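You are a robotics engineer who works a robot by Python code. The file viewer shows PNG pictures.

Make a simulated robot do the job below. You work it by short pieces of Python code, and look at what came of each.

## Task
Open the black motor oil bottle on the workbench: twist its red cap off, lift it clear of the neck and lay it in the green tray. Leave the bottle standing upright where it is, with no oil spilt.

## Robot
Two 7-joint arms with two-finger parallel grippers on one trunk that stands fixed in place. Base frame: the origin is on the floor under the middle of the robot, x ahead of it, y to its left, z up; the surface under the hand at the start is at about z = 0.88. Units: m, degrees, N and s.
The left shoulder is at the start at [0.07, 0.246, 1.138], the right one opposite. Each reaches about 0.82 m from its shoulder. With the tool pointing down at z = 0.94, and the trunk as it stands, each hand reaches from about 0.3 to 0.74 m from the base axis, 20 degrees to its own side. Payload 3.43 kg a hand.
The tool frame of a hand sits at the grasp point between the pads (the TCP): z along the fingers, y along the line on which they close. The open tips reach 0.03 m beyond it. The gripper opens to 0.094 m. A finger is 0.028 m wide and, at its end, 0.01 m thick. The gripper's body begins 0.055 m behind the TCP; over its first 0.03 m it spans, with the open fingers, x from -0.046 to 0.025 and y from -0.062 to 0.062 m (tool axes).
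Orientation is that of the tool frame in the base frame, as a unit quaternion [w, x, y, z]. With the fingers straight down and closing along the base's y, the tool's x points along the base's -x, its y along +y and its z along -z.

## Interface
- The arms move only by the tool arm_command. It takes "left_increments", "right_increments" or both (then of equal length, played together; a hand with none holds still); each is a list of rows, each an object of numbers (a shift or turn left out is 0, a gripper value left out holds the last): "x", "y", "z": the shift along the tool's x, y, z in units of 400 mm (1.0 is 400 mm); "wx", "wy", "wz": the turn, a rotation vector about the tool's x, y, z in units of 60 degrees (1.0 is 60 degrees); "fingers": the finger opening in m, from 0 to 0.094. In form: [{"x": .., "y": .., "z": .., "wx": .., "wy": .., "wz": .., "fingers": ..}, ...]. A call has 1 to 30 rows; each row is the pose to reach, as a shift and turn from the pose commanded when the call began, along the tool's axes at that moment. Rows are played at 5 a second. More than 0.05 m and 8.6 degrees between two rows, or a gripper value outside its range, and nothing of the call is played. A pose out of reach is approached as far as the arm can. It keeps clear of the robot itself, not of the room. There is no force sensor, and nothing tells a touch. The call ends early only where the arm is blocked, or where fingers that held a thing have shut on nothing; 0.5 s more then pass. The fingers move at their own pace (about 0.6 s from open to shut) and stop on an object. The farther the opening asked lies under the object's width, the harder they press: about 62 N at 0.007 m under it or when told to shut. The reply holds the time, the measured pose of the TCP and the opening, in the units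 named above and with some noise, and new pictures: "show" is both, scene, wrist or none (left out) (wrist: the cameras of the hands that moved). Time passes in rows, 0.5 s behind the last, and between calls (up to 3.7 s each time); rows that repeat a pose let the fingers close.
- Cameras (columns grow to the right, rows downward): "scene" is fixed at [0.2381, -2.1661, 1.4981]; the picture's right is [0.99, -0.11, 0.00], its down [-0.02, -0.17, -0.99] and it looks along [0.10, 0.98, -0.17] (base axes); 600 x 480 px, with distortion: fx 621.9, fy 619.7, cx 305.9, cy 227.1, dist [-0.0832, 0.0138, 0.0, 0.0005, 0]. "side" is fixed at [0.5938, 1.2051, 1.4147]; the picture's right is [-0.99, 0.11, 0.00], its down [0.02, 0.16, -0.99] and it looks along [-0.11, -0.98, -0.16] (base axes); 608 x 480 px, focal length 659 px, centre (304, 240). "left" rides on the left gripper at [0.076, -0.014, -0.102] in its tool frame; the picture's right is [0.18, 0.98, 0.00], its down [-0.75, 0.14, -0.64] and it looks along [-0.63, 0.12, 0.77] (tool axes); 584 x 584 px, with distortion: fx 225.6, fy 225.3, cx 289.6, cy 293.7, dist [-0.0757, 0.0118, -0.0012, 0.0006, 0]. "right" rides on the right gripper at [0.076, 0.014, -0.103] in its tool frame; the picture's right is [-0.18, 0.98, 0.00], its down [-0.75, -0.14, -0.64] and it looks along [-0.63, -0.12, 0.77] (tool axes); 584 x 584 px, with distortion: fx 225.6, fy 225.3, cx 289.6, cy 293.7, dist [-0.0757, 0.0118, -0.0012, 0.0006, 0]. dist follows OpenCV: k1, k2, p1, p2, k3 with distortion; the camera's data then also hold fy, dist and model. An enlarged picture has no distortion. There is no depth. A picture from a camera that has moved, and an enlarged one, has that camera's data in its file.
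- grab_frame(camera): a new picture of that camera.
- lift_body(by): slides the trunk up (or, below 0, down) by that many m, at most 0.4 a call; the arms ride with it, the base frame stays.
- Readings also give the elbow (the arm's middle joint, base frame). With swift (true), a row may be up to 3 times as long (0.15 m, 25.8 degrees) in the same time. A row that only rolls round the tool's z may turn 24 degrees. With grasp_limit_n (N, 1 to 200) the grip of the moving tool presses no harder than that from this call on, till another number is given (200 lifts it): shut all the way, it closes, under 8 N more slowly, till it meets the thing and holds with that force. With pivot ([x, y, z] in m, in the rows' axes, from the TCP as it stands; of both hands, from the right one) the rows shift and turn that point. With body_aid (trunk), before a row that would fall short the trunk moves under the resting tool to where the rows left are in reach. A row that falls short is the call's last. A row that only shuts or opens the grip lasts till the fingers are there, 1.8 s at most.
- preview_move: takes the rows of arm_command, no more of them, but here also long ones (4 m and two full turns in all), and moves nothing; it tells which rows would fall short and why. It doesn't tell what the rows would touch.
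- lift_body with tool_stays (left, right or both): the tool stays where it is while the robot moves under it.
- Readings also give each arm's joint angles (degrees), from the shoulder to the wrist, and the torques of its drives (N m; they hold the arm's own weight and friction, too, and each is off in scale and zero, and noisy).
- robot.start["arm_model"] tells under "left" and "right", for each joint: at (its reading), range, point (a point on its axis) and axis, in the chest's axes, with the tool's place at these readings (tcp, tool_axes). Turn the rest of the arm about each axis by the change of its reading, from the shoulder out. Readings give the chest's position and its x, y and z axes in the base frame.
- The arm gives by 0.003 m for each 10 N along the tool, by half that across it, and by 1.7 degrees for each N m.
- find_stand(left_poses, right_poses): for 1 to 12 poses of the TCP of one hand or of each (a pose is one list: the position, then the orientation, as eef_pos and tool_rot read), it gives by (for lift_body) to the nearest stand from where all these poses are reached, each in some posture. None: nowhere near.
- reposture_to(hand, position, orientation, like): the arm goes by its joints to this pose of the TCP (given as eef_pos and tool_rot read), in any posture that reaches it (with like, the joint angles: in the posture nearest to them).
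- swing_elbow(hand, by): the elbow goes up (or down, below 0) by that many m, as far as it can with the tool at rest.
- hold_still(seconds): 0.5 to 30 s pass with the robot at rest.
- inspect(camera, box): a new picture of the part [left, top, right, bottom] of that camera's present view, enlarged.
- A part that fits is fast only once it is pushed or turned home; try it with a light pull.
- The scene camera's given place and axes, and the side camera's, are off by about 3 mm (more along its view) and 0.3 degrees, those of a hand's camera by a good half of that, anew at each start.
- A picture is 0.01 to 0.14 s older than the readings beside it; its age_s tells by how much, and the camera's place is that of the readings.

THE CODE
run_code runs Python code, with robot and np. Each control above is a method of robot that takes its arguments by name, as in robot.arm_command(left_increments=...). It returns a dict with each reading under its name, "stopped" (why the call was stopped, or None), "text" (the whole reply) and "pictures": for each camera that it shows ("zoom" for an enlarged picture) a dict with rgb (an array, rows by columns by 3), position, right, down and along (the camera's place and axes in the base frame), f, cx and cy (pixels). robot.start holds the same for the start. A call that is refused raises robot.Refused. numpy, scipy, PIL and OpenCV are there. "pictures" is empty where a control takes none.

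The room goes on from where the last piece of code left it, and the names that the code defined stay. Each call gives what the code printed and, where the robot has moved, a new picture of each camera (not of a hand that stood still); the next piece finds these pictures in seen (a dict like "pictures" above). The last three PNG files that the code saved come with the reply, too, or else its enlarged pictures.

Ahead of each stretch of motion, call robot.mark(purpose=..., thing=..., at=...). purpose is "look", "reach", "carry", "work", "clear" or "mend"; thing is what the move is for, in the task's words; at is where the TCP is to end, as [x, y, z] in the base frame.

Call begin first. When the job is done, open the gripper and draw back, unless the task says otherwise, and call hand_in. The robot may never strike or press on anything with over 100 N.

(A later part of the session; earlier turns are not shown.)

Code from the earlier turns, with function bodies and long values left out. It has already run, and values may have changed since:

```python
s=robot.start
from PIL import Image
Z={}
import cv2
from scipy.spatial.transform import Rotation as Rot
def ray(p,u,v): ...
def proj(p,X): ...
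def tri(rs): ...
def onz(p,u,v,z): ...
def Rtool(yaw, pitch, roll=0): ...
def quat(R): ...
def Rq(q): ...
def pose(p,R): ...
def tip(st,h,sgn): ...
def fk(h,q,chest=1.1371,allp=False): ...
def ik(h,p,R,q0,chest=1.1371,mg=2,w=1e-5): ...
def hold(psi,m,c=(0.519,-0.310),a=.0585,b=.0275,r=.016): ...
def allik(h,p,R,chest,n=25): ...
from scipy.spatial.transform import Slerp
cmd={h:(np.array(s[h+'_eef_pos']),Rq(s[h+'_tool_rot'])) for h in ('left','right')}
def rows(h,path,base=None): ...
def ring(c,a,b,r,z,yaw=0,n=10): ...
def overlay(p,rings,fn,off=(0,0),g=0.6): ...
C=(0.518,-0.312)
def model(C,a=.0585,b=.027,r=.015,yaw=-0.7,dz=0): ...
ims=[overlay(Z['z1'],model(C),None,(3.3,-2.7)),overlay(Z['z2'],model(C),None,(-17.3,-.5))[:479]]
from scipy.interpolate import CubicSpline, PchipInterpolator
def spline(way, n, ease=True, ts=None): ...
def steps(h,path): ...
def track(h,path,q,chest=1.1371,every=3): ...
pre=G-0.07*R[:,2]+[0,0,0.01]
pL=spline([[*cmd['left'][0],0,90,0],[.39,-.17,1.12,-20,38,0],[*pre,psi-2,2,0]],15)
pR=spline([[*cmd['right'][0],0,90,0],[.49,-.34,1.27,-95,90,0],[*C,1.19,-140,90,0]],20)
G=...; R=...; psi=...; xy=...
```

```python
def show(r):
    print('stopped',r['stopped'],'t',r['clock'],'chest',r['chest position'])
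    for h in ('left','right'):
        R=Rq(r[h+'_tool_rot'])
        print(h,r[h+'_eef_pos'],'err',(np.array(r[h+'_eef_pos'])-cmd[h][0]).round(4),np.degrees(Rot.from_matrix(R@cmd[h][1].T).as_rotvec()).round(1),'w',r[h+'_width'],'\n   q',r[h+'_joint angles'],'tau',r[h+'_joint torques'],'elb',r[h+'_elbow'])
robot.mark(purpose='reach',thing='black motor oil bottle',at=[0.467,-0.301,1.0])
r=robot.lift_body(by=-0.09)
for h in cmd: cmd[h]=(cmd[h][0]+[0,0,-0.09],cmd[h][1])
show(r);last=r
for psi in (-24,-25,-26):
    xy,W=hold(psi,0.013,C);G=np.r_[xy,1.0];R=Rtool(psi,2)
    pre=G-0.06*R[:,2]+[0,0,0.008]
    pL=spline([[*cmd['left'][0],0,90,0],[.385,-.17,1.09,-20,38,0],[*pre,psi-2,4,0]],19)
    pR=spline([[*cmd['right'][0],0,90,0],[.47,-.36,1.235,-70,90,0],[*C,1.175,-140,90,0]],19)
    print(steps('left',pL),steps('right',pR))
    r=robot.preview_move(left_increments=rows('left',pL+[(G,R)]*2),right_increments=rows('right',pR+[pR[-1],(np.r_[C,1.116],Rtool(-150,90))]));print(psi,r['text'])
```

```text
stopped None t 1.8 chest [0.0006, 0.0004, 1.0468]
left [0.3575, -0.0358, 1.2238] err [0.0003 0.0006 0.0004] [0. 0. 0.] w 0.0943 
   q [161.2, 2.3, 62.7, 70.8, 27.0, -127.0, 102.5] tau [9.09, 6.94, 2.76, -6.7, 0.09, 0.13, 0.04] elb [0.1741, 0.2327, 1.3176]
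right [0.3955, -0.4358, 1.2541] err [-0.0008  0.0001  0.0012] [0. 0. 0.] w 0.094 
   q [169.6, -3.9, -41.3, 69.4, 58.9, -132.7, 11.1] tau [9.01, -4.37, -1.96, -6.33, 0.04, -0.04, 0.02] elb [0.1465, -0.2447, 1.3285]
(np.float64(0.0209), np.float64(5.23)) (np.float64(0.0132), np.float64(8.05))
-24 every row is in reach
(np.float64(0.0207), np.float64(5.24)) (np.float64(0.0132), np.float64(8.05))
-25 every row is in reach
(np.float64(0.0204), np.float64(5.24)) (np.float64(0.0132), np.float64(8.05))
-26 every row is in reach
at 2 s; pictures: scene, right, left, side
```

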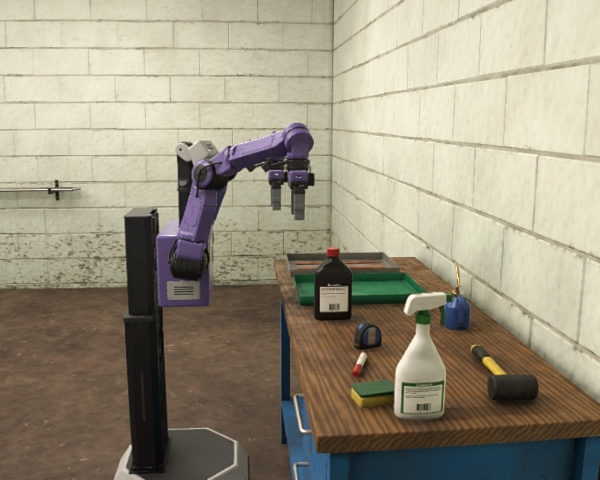

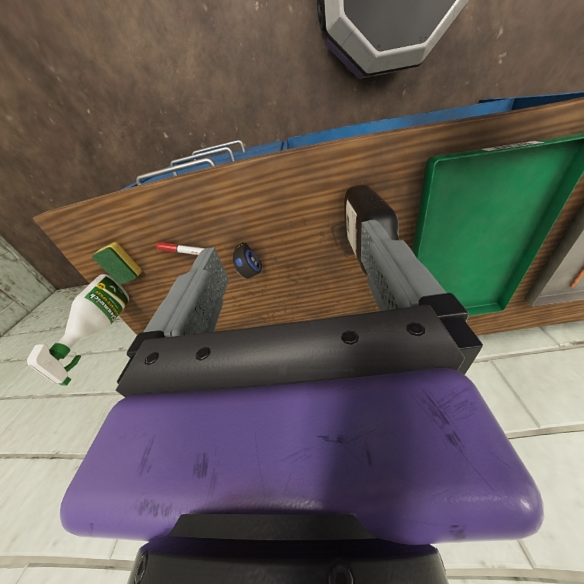

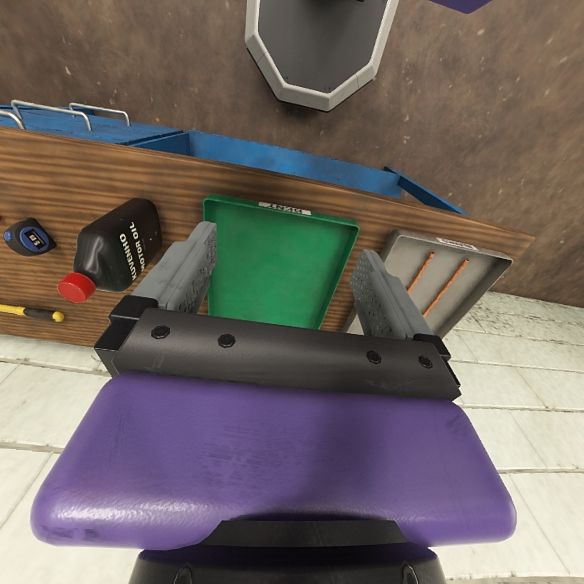

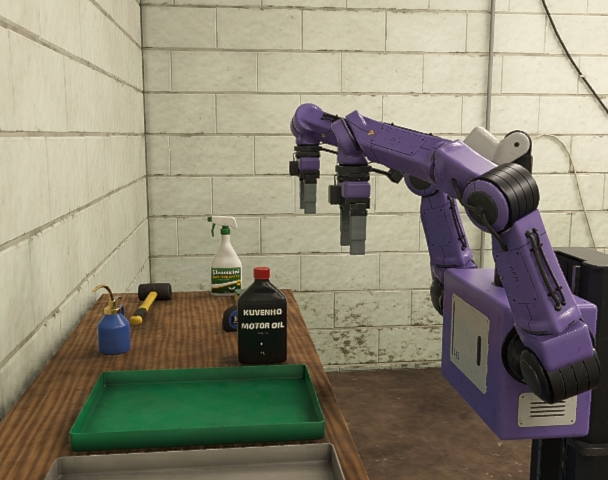

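```python
def move(L=None,Rr=None,**kw):
    global last
    a={}
    if L:a['left_increments']=rows('left',L)
    if Rr:a['right_increments']=rows('right',Rr)
    r=robot.arm_command(**a,**kw)
    if L:cmd['left']=(np.array(L[-1][0]),L[-1][1])
    if Rr:cmd['right']=(np.array(Rr[-1][0]),Rr[-1][1])
    show(r);last=r
    extra=[l for l in r['text'].split('\n') if not l.startswith(('left_','right_','chest','clock','trunk'))]
    if extra:print(extra)
    return r
psi=-24.5
xy,W=hold(psi,0.013,C);G=np.r_[xy,1.0];RG=Rtool(psi,2)
pre=G-0.06*RG[:,2]+[0,0,0.008]
pL=spline([[*cmd['left'][0],0,90,0],[.385,-.17,1.09,-20,38,0],[*pre,psi-2,4,0]],19)
pR=spline([[*cmd['right'][0],0,90,0],[.47,-.36,1.23,-70,90,0],[*C,1.165,-140,90,0]],19)
pR=[(p,R,f) for (p,R),f in zip(pR,[0.094]*10+[0.07]*9)]
t=robot.preview_move(left_increments=rows('left',pL),right_increments=rows('right',pR))['text'];print(t)
if 'every row' in t:
    robot.mark(purpose='reach',thing='black motor oil bottle and its red cap',at=[float(x) for x in pre])
    r=move(pL,pR)
```

```text
every row is in reach
stopped None t 7.1 chest [0.0007, 0.0004, 1.0464]
left [0.4128, -0.2753, 1.0093] err [ 0.0005  0.0014 -0.0008] [-0.2  0.2  0.2] w 0.0943 
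   q [105.6, -19.4, 79.1, 94.1, -133.2, -99.5, 137.1] tau [12.15, 4.17, 8.32, -2.48, -0.72, -0.45, 0.0] elb [0.325, 0.1213, 1.1164]
right [0.519, -0.3135, 1.1649] err [ 0.001  -0.0015 -0.0001] [ 0.1  0.  -0.1] w 0.0699 
   q [152.6, -17.7, -39.2, 69.0, 71.6, -120.6, 154.1] tau [14.31, 0.72, -4.29, -5.7, 0.12, -0.01, 0.01] elb [0.2226, -0.1776, 1.2866]
["left joints allow a turn about the tool's z of: [20.0, -60.0]", "right joints allow a turn about the tool's z of: [10.0, -360.0]"]
at 7 s; pictures: scene, right, left, side
```

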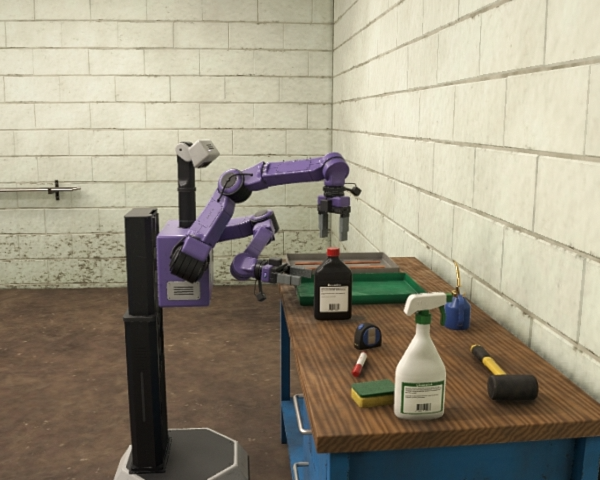

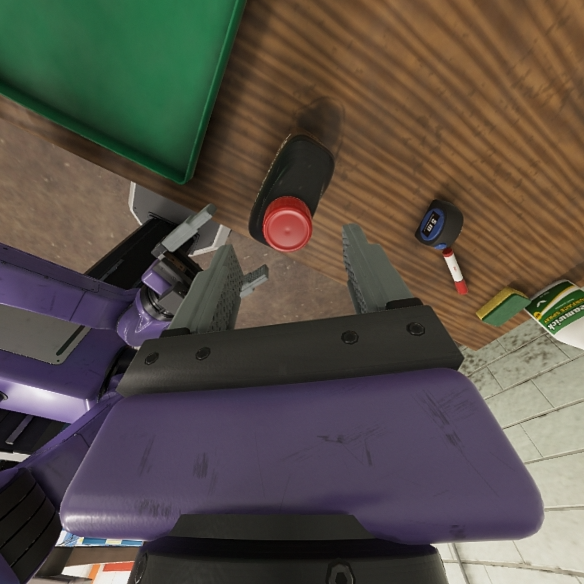

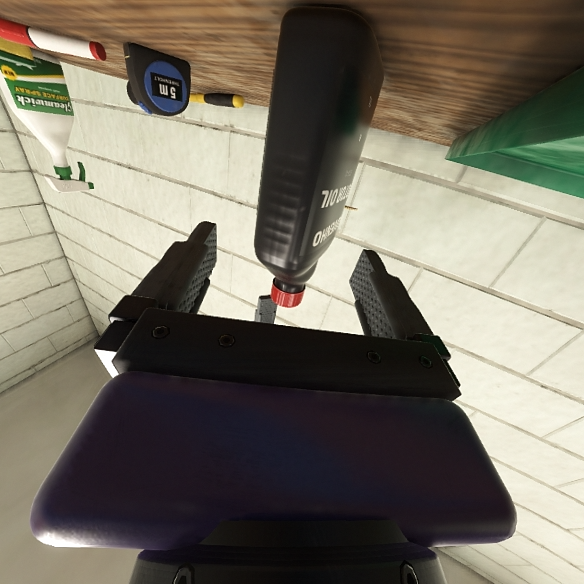

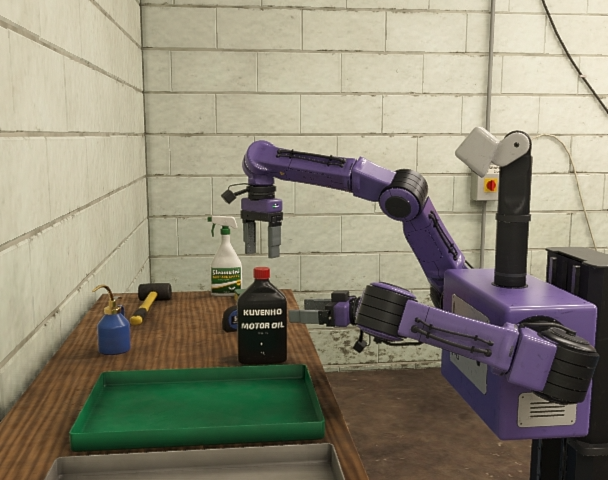

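```python
def zoom(nm,cam,box):
    p=robot.inspect(camera=cam,box=box)['pictures']['zoom'];Z[nm]=p;return p
a=zoom('a','right',[215,120,375,280]);b=zoom('b','left',[150,0,470,320])
Image.fromarray(np.hstack([overlay(a,model(C),None),overlay(b,model(C),None)])).save('o1.png')
c=zoom('c','side',[220,215,310,290]);d=zoom('d','scene',[295,205,375,270])
Image.fromarray(np.hstack([c['rgb'][:478],d['rgb'][:478]])).save('o2.png')
e=zoom('e','right',[238,175,338,275]);f=zoom('f','left',[238,240,338,340])
Image.fromarray(np.hstack([overlay(e,model(C)[3:],None),overlay(f,model(C)[3:],None)])).save('o3.png')
print(e['f'],f['f'],c['f'],d['f'])
```

```text
1280.5 1305.1 4220.1 4563.6
at 7 s; pictures: o1.png, o2.png, o3.png
```

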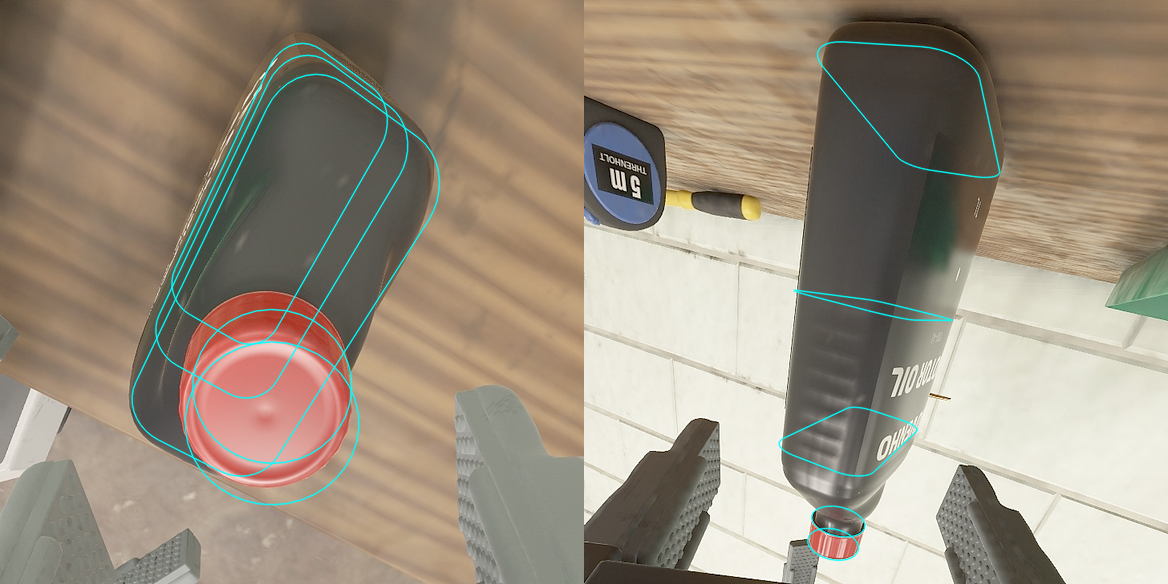

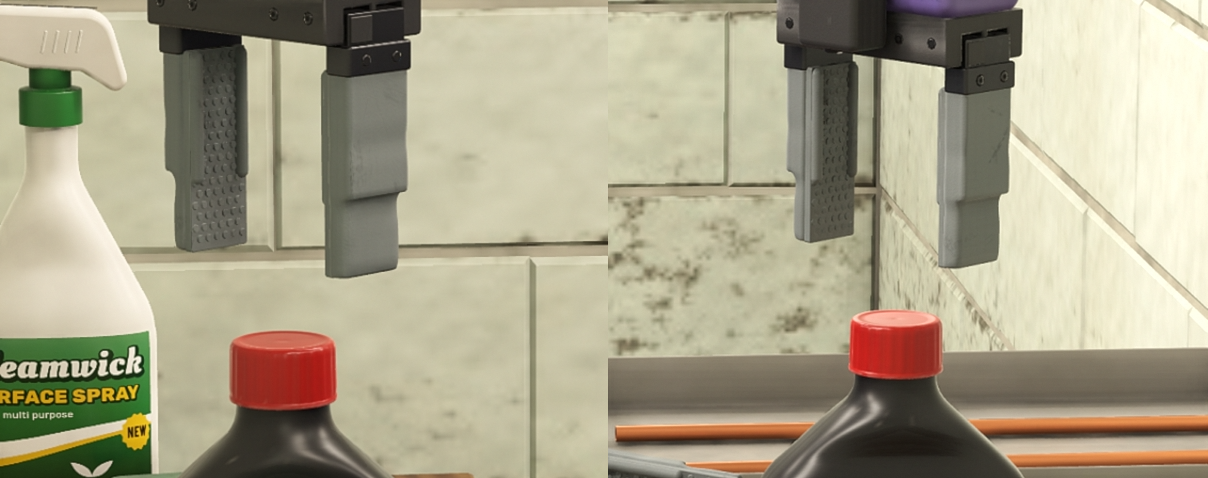

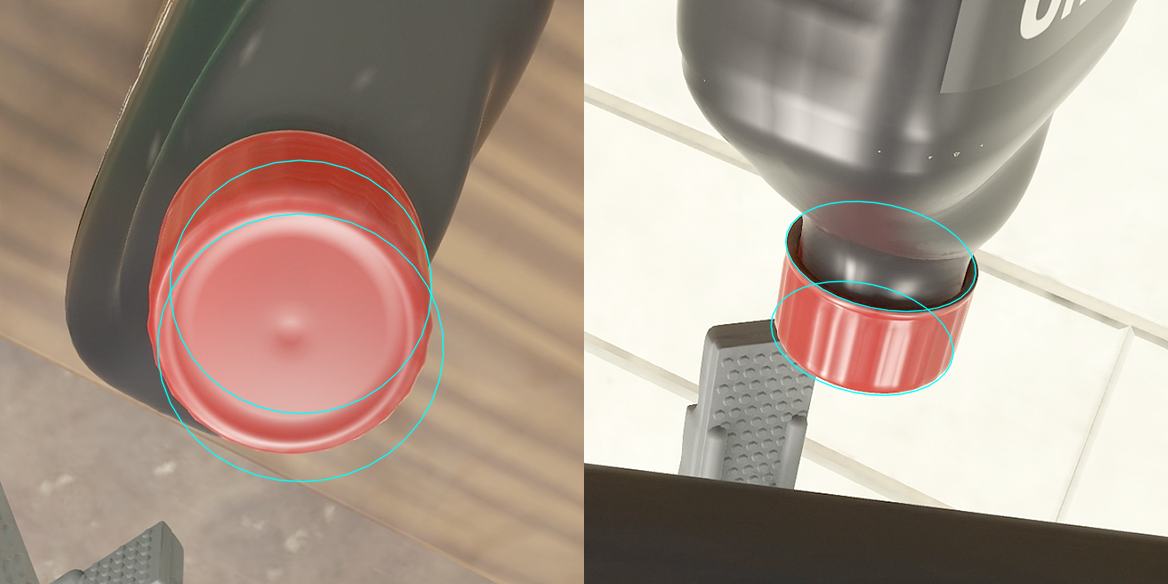

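```python
def pads(st,h):
    R=Rq(st[h+'_tool_rot']);p=np.array(st[h+'_eef_pos']);w=st[h+'_width']/2
    return [np.array([p+R@[x,sg*w,z] for x,z in [(-.014,0),(-.014,.03),(.014,.03),(.014,0)]]) for sg in (-1,1)]
g=zoom('g','right',[195,150,395,350]);h_=zoom('h','left',[180,150,400,370])
Image.fromarray(cv2.resize(overlay(g,pads(last,'right')+pads(last,'left'),None),None,fx=2,fy=2,interpolation=cv2.INTER_CUBIC)).save('o1.png')
Image.fromarray(cv2.resize(overlay(h_,pads(last,'right')+pads(last,'left'),None),None,fx=2,fy=2,interpolation=cv2.INTER_CUBIC)).save('o2.png')
print(g['f'],h_['f'],g['position'],g['right'],g['down'])
print(onz(e,289,329,1.105))
```

```text
630.0 571.2 [ 0.5856 -0.2745  1.2675] [ 0.4901 -0.8717 -0.0014] [-0.6682 -0.3767  0.6415]
[ 0.5212 -0.3085  1.105 ]
at 7 s; pictures: o1.png, o2.png
```

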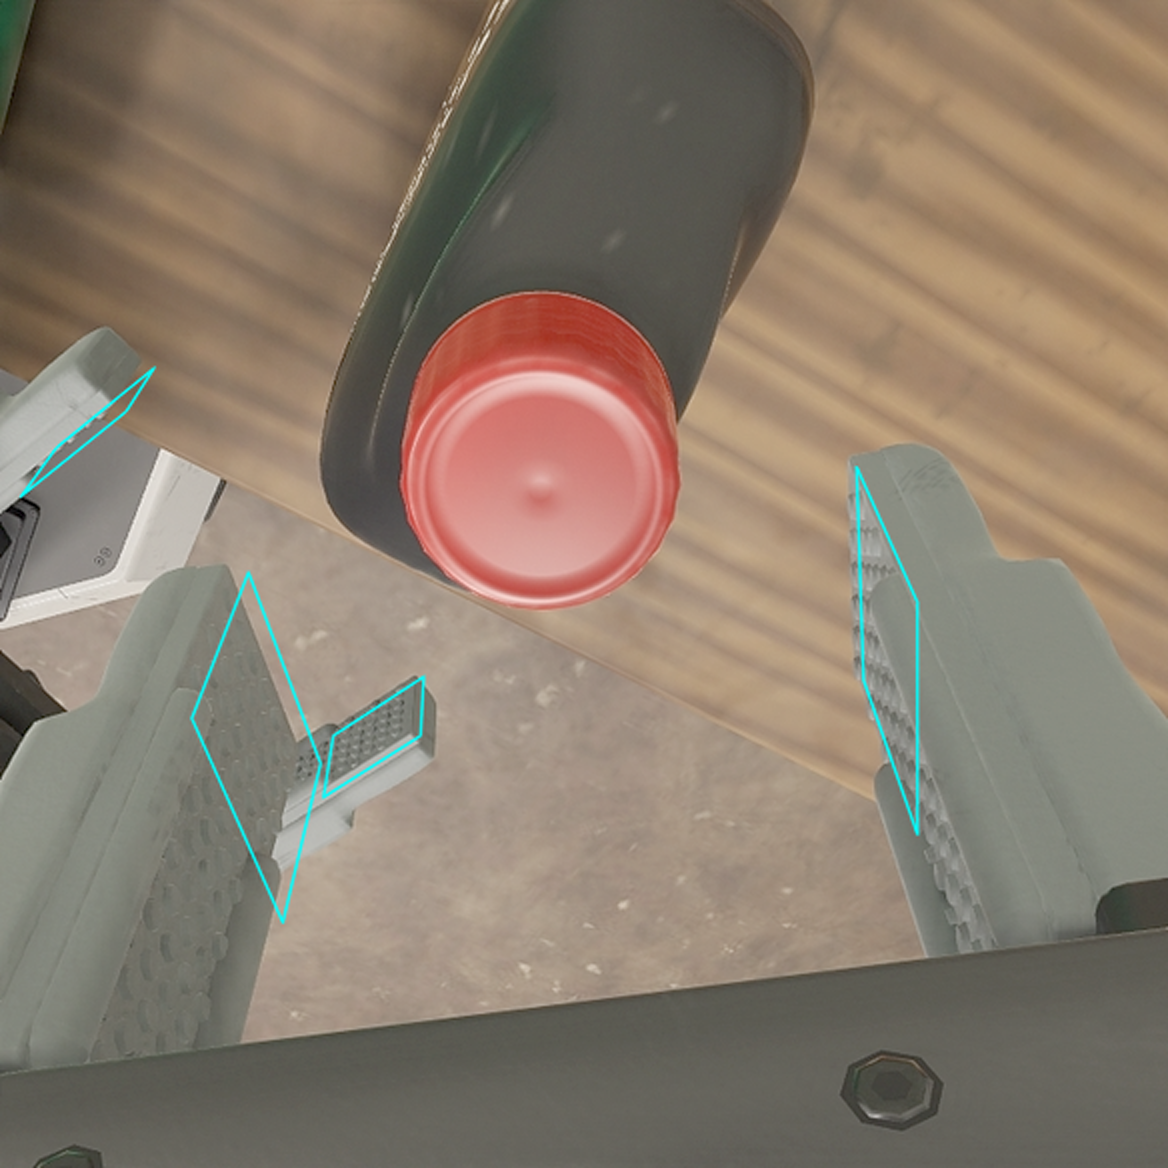

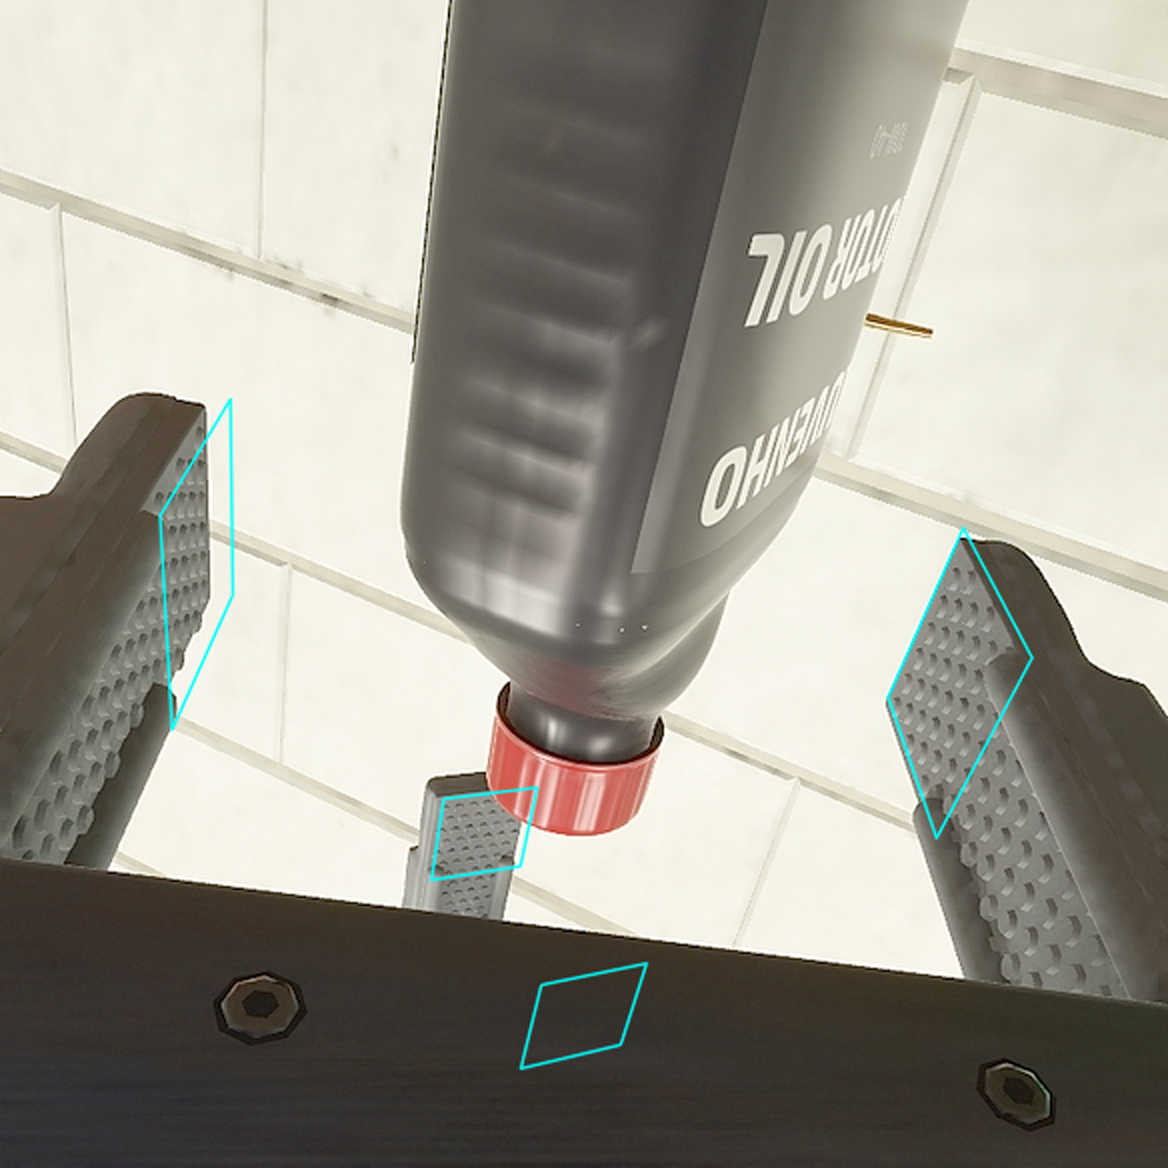

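```python
C=(0.5193,-0.3107)
xy,W=hold(psi,0.013,C,b=0.027);G=np.r_[xy,1.0];print(G,W)
def line(h,p,R,us,f=None,base=None):
    p0,R0=base or cmd[h];sl=Slerp([0,1],Rot.from_matrix([R0,R]))
    return [(p0+(np.array(p)-p0)*u,sl(u).as_matrix(),f) for u in us]
pL=line('left',G,RG,[.15,.45,.75,.93,1])
t=robot.preview_move(left_increments=rows('left',pL))['text'];print(t)
if 'every row' in t:
    robot.mark(purpose='reach',thing='black motor oil bottle',at=[float(x) for x in G])
    r=move(pL)
    if r['stopped'] is None and np.linalg.norm(np.array(r['left_eef_pos'])-G)<0.003:
        r=move([(G,RG,0.057)],grasp_limit_n=30)
```

```text
[ 0.4679 -0.3002  1.    ] 0.0636844603647072
every row is in reach
stopped None t 8.9 chest [0.0009, 0.0004, 1.0464]
left [0.4682, -0.2989, 0.9995] err [ 0.0003  0.0013 -0.0005] [ 0.1  0.1 -0.2] w 0.0943 
   q [99.5, -23.1, 77.4, 79.3, -143.1, -89.7, 130.5] tau [13.55, 2.14, 7.93, -2.43, -0.8, -0.4, 0.01] elb [0.3217, 0.1035, 1.0844]
right [0.5192, -0.3134, 1.1649] err [ 0.0012 -0.0014 -0.0001] [ 0.1  0.  -0.1] w 0.0699 
   q [152.6, -17.7, -39.2, 69.0, 71.6, -120.6, 154.0] tau [13.89, 1.02, -4.37, -6.0, 0.14, -0.1, 0.09] elb [0.2226, -0.1776, 1.2866]
["left joints allow a turn about the tool's z of: [0.0, -60.0]"]
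stopped None t 10.6 chest [0.0009, 0.0007, 1.0464]
left [0.4679, -0.2984, 1.0009] err [-0.      0.0018  0.0009] [0.2 0.1 0.2] w 0.0589 
   q [99.5, -23.2, 77.5, 79.3, -142.9, -89.9, 130.5] tau [12.19, 1.27, 8.82, -1.85, -0.67, -0.25, 0.03] elb [0.3217, 0.1035, 1.0844]
right [0.5191, -0.3131, 1.165] err [ 0.0011 -0.0011  0.    ] [ 0.1  0.  -0.1] w 0.0699 
   q [152.6, -17.7, -39.2, 69.0, 71.6, -120.6, 154.0] tau [13.91, 0.33, -4.37, -5.93, 0.13, -0.08, 0.06] elb [0.2226, -0.1776, 1.2866]
["left joints allow a turn about the tool's z of: [0.0, -60.0]"]
at 11 s; pictures: scene, left, side
```

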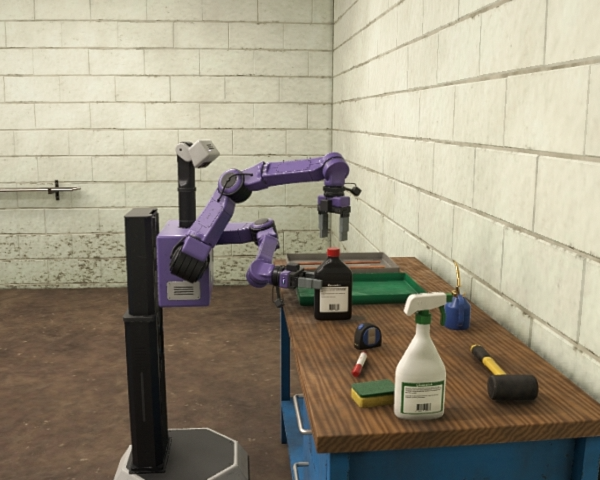

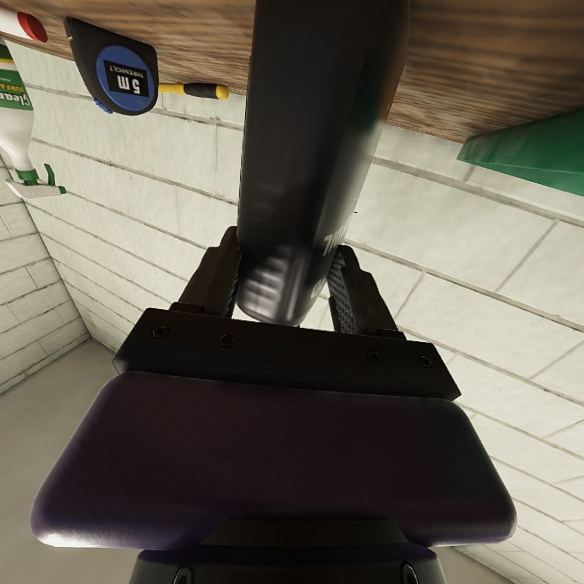

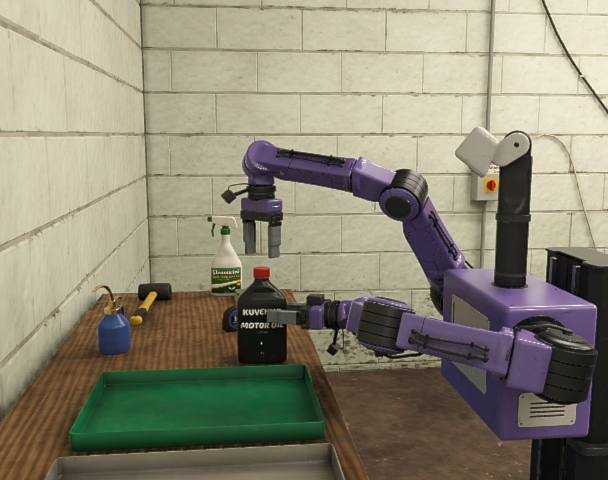

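```python
a2=zoom('a2','right',[195,120,375,300])
Image.fromarray(cv2.resize(overlay(a2,model((0.5212,-0.3085))+pads(last,'left'),None),None,fx=1.5,fy=1.5)).save('o1.png')
c2=zoom('c2','side',[205,257,320,372]);d2=zoom('d2','scene',[283,235,383,335])
Image.fromarray(np.hstack([overlay(d2,model((.518,-.312)),None,(3.3,-2.7)),overlay(c2,model((.518,-.312)),None,(-17.3,-.5))[:479]])).save('o2.png')
e2=zoom('e2','right',[238,175,338,275])
Image.fromarray(np.hstack([e['rgb'],e2['rgb']])).save('o3.png')
def red(p):
    im=p['rgb'].astype(int);m=((im[...,0]>1.6*im[...,1])&(im[...,0]>1.6*im[...,2])&(im[...,0]>80)&(im[...,1]-im[...,2]<16)).astype(np.uint8)
    m=cv2.morphologyEx(m,cv2.MORPH_OPEN,np.ones((5,5),np.uint8))
    c=max(cv2.findContours(m,cv2.RETR_EXTERNAL,cv2.CHAIN_APPROX_NONE)[0],key=cv2.contourArea);c=cv2.convexHull(c)
    M=cv2.moments(c);return np.array([M['m10']/M['m00'],M['m01']/M['m00']]),cv2.boundingRect(c)
for p in (e,e2,Z['z1'],d2,Z['z2'],c2):
    u,bb=red(p);print(u,bb,onz(p,*u,1.094))
```

```text
[291.6617 294.3902] (147, 130, 285, 324) [ 0.5215 -0.3087  1.094 ]
[312.2379 305.6801] (171, 145, 283, 320) [ 0.5216 -0.3117  1.094 ]
[300.3954  83.3031] (271, 66, 59, 36) [ 0.5188 -0.3142  1.094 ]
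[301.0234  84.766 ] (272, 67, 59, 37) [ 0.5185 -0.3187  1.094 ]
[300.9336  70.2936] (268, 50, 67, 42) [ 0.5294 -0.3003  1.094 ]
[300.5404  68.383 ] (268, 48, 66, 42) [ 0.5294 -0.3054  1.094 ]
at 11 s; pictures: o1.png, o2.png, o3.png
```

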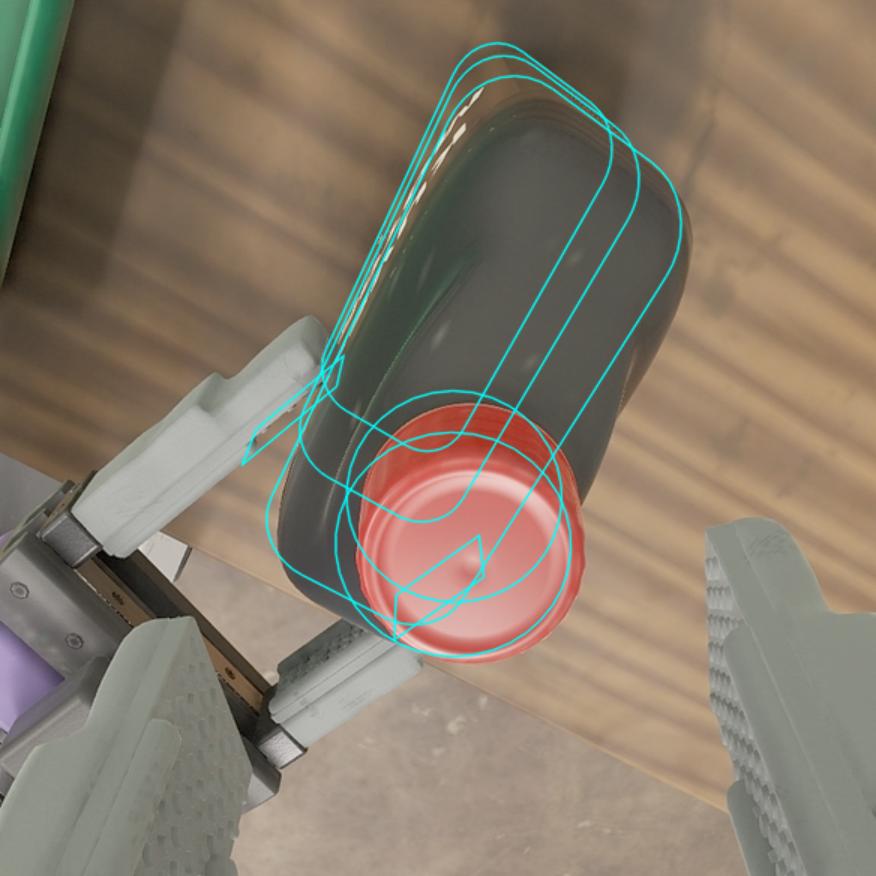

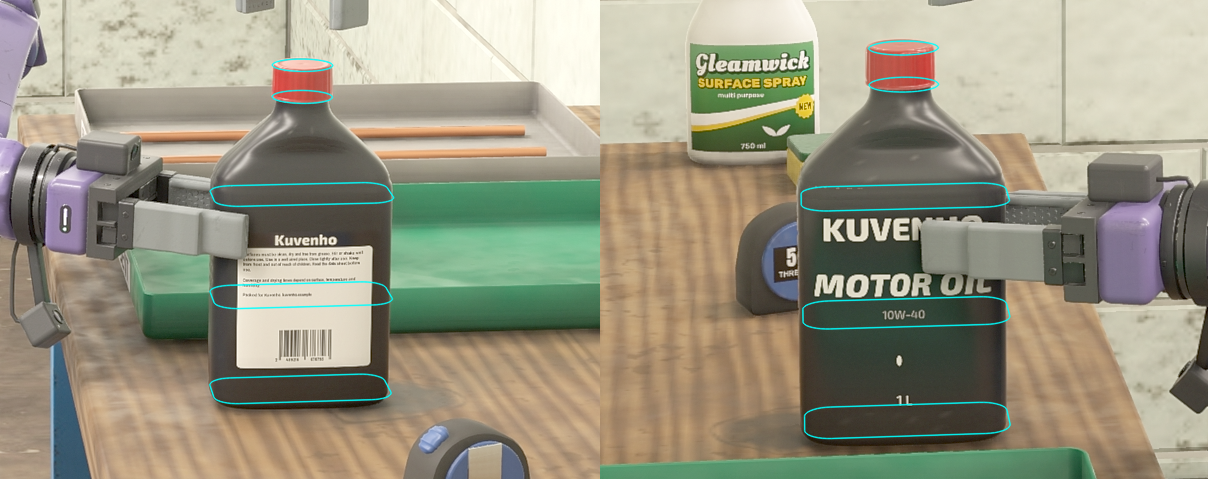

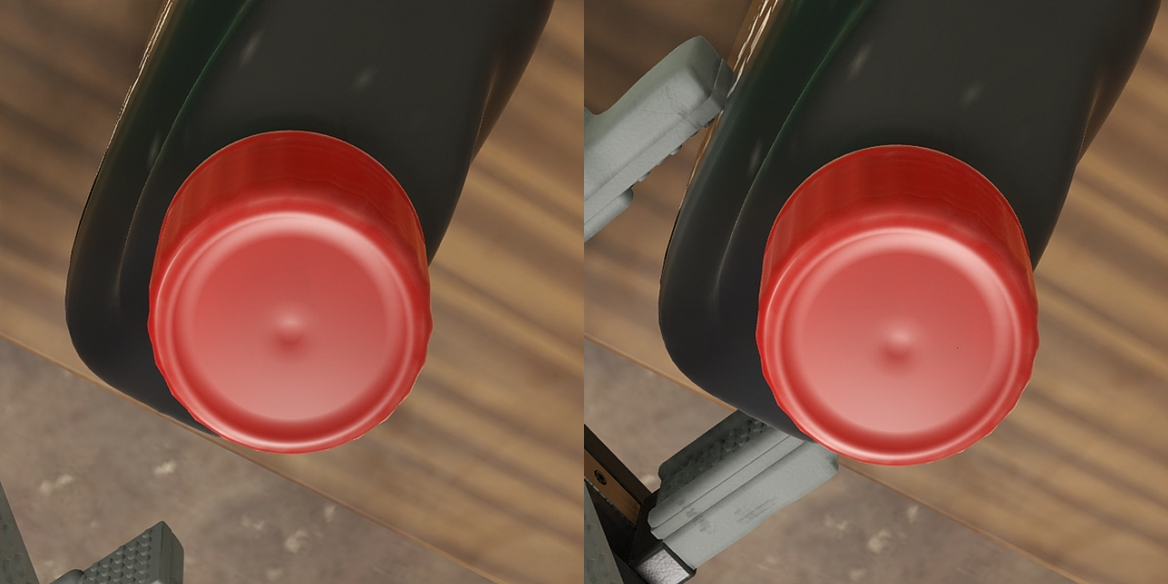

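```python
K=np.array([0.5186,-0.3129,1.116]);yaw=-152
pR=line('right',K,Rtool(yaw,90),[.2,.55,.87,1])
tw=[(K,Rtool(yaw+a,90)) for a in range(20,341,20)]
t=robot.preview_move(right_increments=rows('right',pR+tw))['text'];print(t)
t=robot.preview_move(right_increments=rows('right',pR))['text'];print(t)
if 'every row' in t:
    robot.mark(purpose='reach',thing='red cap',at=[float(x) for x in K])
    r=move(None,pR+[(K,Rtool(yaw,90),0.0)],grasp_limit_n=200)
    e3=zoom('e3','right',[200,200,380,380]);c3=zoom('c3','side',[228,245,296,300]);d3=zoom('d3','scene',[303,228,363,276])
    Image.fromarray(overlay(e3,pads(last,'right'),None)).save('o1.png')
    Image.fromarray(np.hstack([c3['rgb'][:478],d3['rgb'][:478]])).save('o2.png')
```

```text
right hand would fall short: row 14, 15, 16, 17, 18, 19, 20, 21 (row 14: the arm would meet the robot's body; short by 0.0 m and 147.0 degrees; another posture of the arm reaches the last pose; with body_aid the robot looks for a place from which the rows are in reach)
every row is in reach
stopped None t 12.9 chest [0.001, 0.0005, 1.0468]
left [0.4679, -0.298, 1.0007] err [-0.      0.0022  0.0007] [0.  0.2 0.3] w 0.0588 
   q [99.4, -23.1, 77.4, 79.4, -142.9, -90.1, 130.8] tau [12.66, 1.76, 8.62, -1.51, -0.84, -0.04, -0.06] elb [0.3225, 0.1067, 1.0853]
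right [0.5193, -0.3121, 1.1167] err [0.0007 0.0008 0.0007] [-0.3  0.2  0. ] w 0.0378 
   q [154.4, -17.6, -33.1, 77.9, 61.5, -107.2, 159.8] tau [13.67, -0.36, -3.21, -5.87, 0.48, -0.31, 0.09] elb [0.2116, -0.1759, 1.29]
["right joints allow a turn about the tool's z of: [10.0, -360.0]"]
at 13 s; pictures: scene, right, left, side, o1.png, o2.png
```

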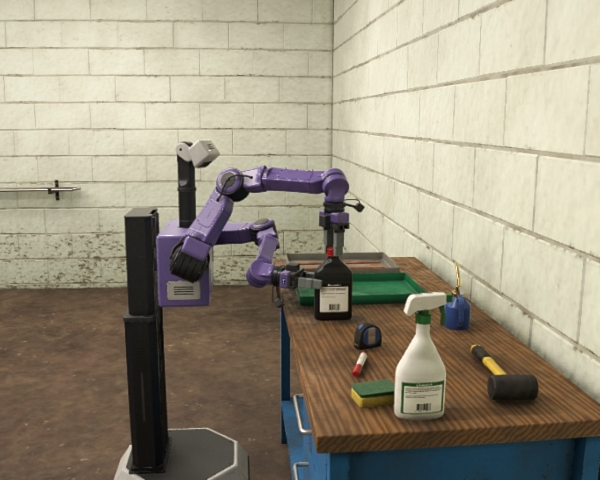

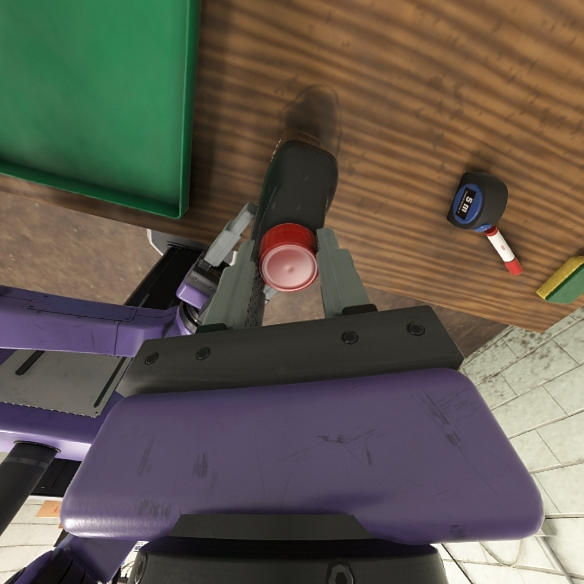

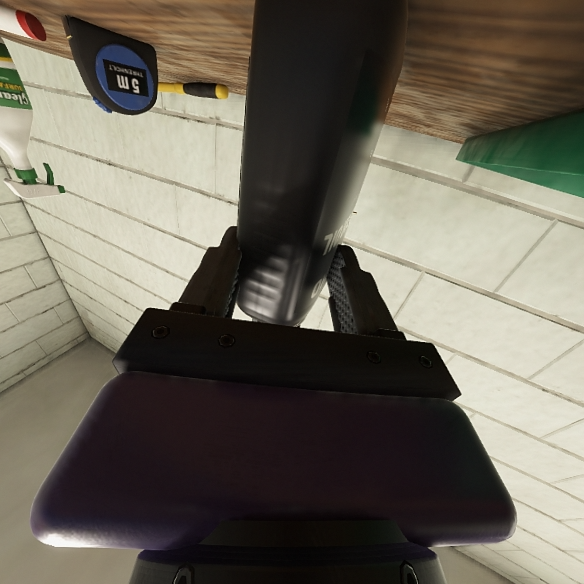

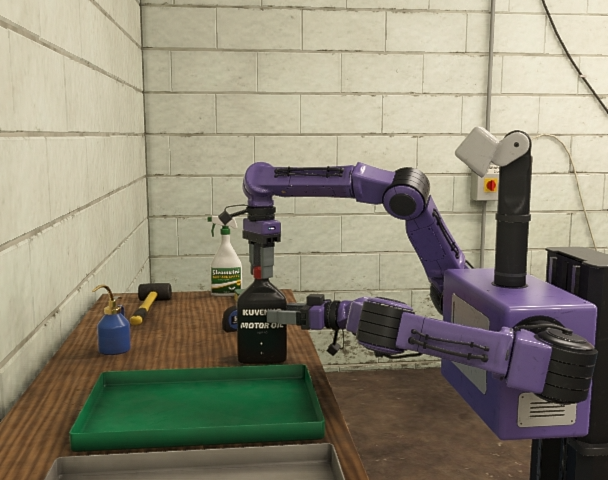

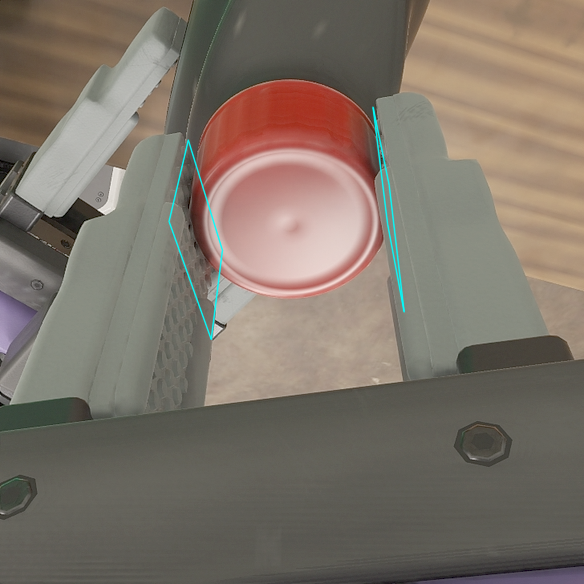

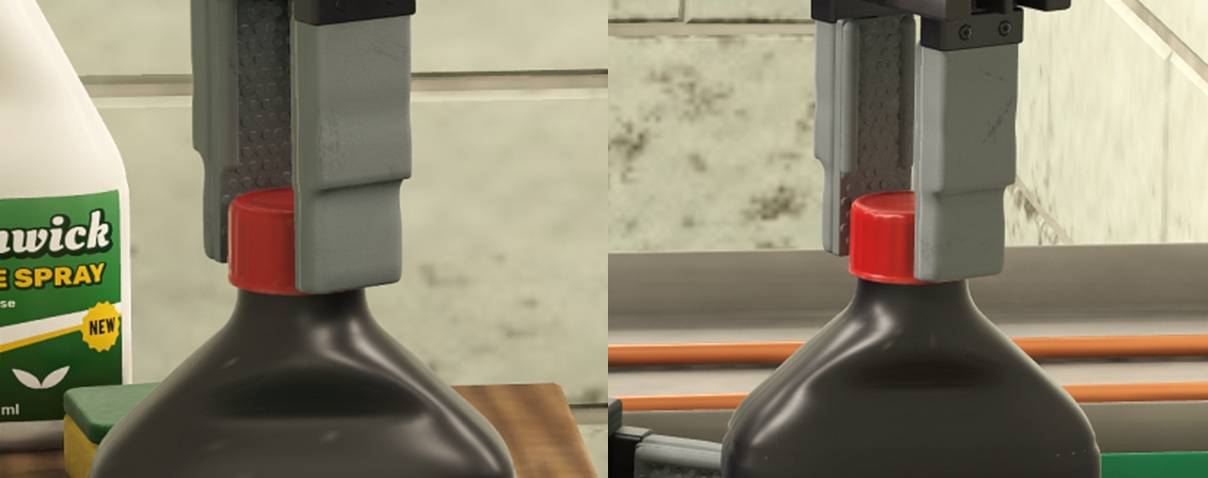

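```python
def twist_rows(angs,rise=0):
    return [dict(wz=-a/60.,z=-rise*a/angs[-1]/0.4) for a in angs]
def twist(angs,rise=0,**kw):
    global last,yaw
    r=robot.arm_command(right_increments=twist_rows(angs,rise),**kw)
    yaw+=angs[-1];cmd['right']=(cmd['right'][0]+[0,0,rise],Rtool(yaw,90));show(r);last=r
    print([l for l in r['text'].split('\n') if not l.startswith(('left_','right_','chest','clock','trunk'))])
    return r
print(robot.preview_move(right_increments=twist_rows(list(range(20,341,20))))['text'])
robot.mark(purpose='work',thing='red cap',at=[float(x) for x in K])
r=twist([4,11,20,32,46,60])
e4=zoom('e4','right',[200,200,380,380]);c4=zoom('c4','side',[205,257,320,372])
Image.fromarray(np.hstack([e3['rgb'],e4['rgb']])).save('o1.png')
Image.fromarray(np.hstack([c2['rgb'],c4['rgb']])).save('o2.png')
```

```text
every row is in reach
stopped None t 14.6 chest [0.0007, 0.0007, 1.0465]
left [0.4661, -0.2979, 0.9996] err [-0.0018  0.0023 -0.0004] [0.  0.1 0.3] w 0.0588 
   q [99.3, -23.3, 77.5, 79.3, -142.9, -90.5, 130.8] tau [13.41, 3.24, 8.14, -2.59, -0.74, -0.08, 0.0] elb [0.3217, 0.1054, 1.0859]
right [0.5194, -0.3121, 1.1172] err [0.0008 0.0008 0.0012] [-0.2 -0.1 -0.1] w 0.0378 
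   q [157.9, -11.7, -24.8, 78.0, 51.5, -103.7, 103.5] tau [12.88, 0.48, -2.11, -4.99, 0.38, -0.5, -0.01] elb [0.204, -0.2019, 1.3005]
["right joints allow a turn about the tool's z of: [60.0, -360.0]"]
at 15 s; pictures: scene, right, side, o1.png, o2.png
```

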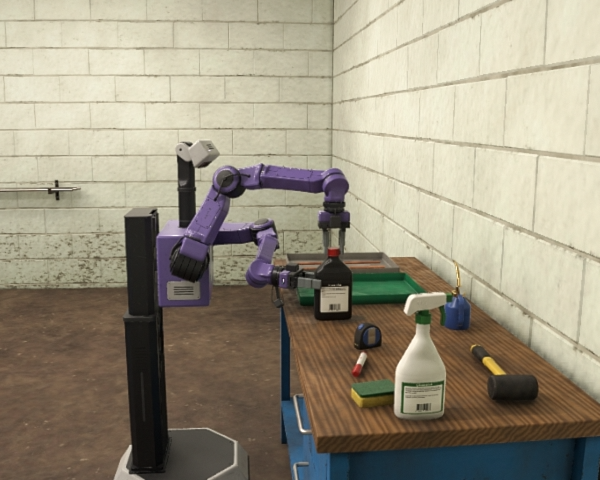

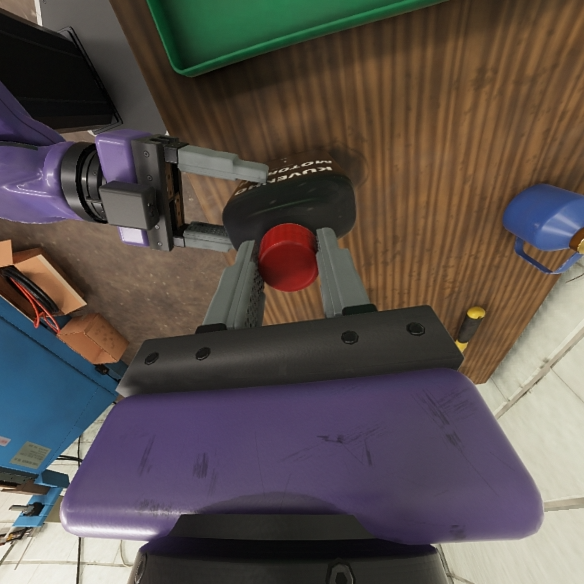

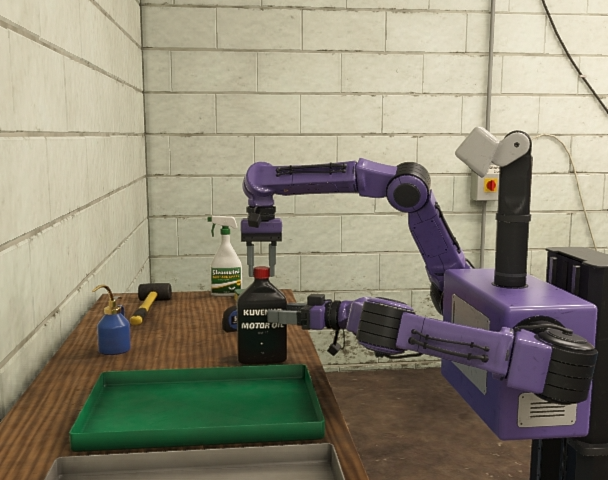

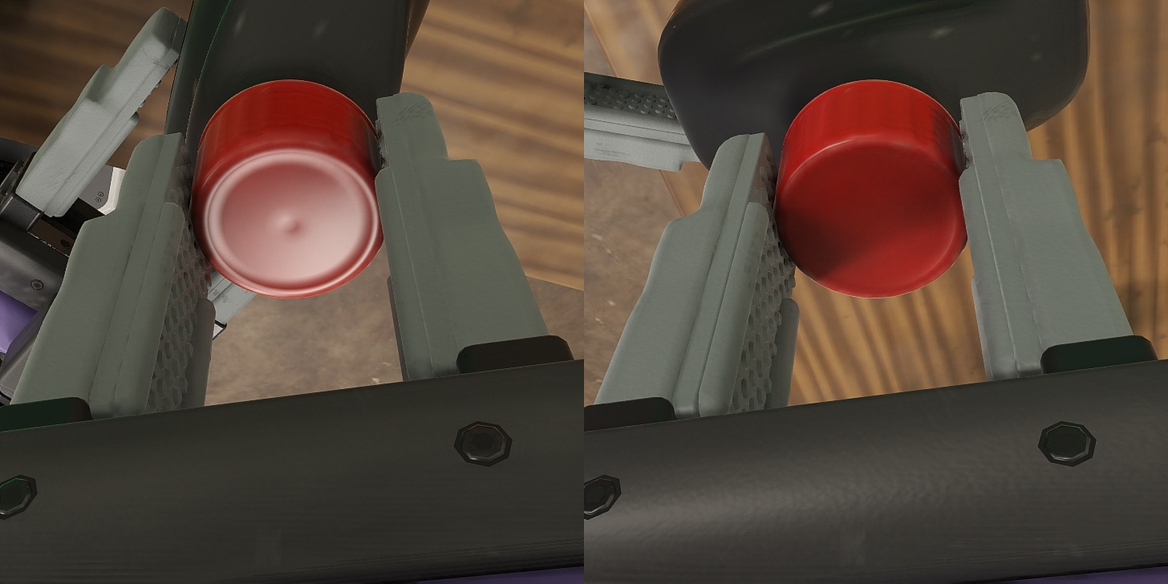

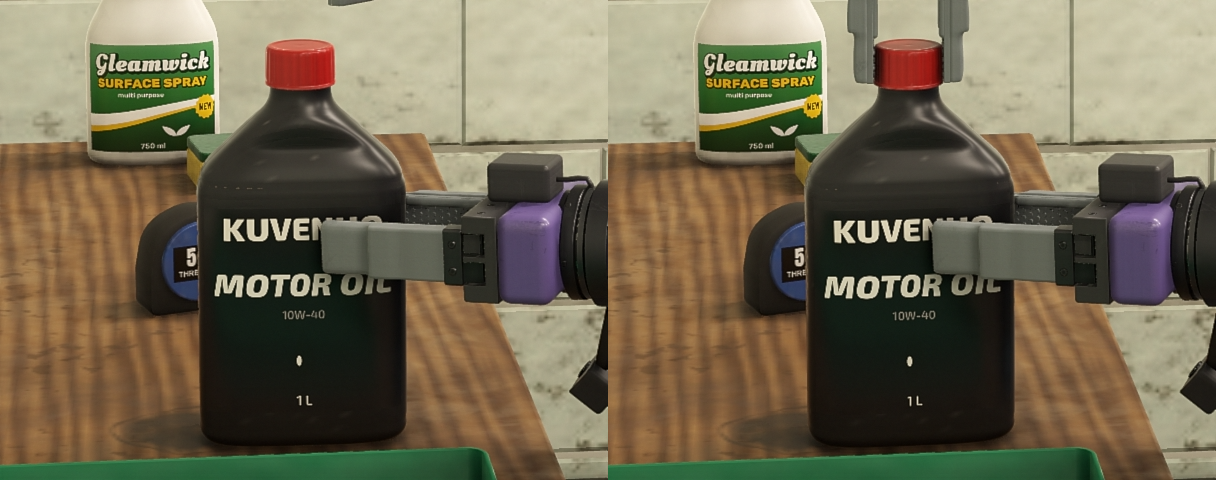

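```python
angs=[8,24]+list(range(45,256,21))+[272,280]
print(angs,robot.preview_move(right_increments=twist_rows(angs,0.003))['text'])
robot.mark(purpose='work',thing='red cap',at=[float(x) for x in K+[0,0,0.003]])
try:
    r=twist(angs,0.003)
except robot.Refused as ex:
    print('refused',ex)
e5=zoom('e5','right',[200,200,380,380]);c5=zoom('c5','side',[228,245,296,300]);d5=zoom('d5','scene',[303,228,363,276])
Image.fromarray(np.hstack([e4['rgb'],e5['rgb']])).save('o1.png')
Image.fromarray(np.vstack([np.hstack([c3['rgb'][:478],c5['rgb'][:478]])[:,:1200],np.hstack([d3['rgb'][:478],d5['rgb'][:478]])])).save('o2.png')
```

```text
[8, 24, 45, 66, 87, 108, 129, 150, 171, 192, 213, 234, 255, 272, 280] every row is in reach
stopped None t 18.1 chest [0.0008, 0.0005, 1.0471]
left [0.4659, -0.2983, 0.9997] err [-0.002   0.0019 -0.0003] [ 0.   0.3 -0.1] w 0.0587 
   q [99.4, -23.2, 77.4, 79.5, -143.0, -90.1, 130.8] tau [12.81, 3.73, 7.64, -3.28, -0.71, -0.44, -0.02] elb [0.3219, 0.1047, 1.0848]
right [0.5193, -0.3121, 1.1198] err [0.0007 0.0008 0.0008] [-0.2 -0.   0.1] w 0.0378 
   q [152.0, 37.6, 38.5, 77.5, -5.4, -119.7, -126.9] tau [13.14, -4.45, 5.35, -4.37, 0.56, -0.34, 0.03] elb [0.203, -0.4058, 1.2494]
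["right joints allow a turn about the tool's z of: [340.0, -90.0]"]
at 18 s; pictures: scene, right, side, o1.png, o2.png
```

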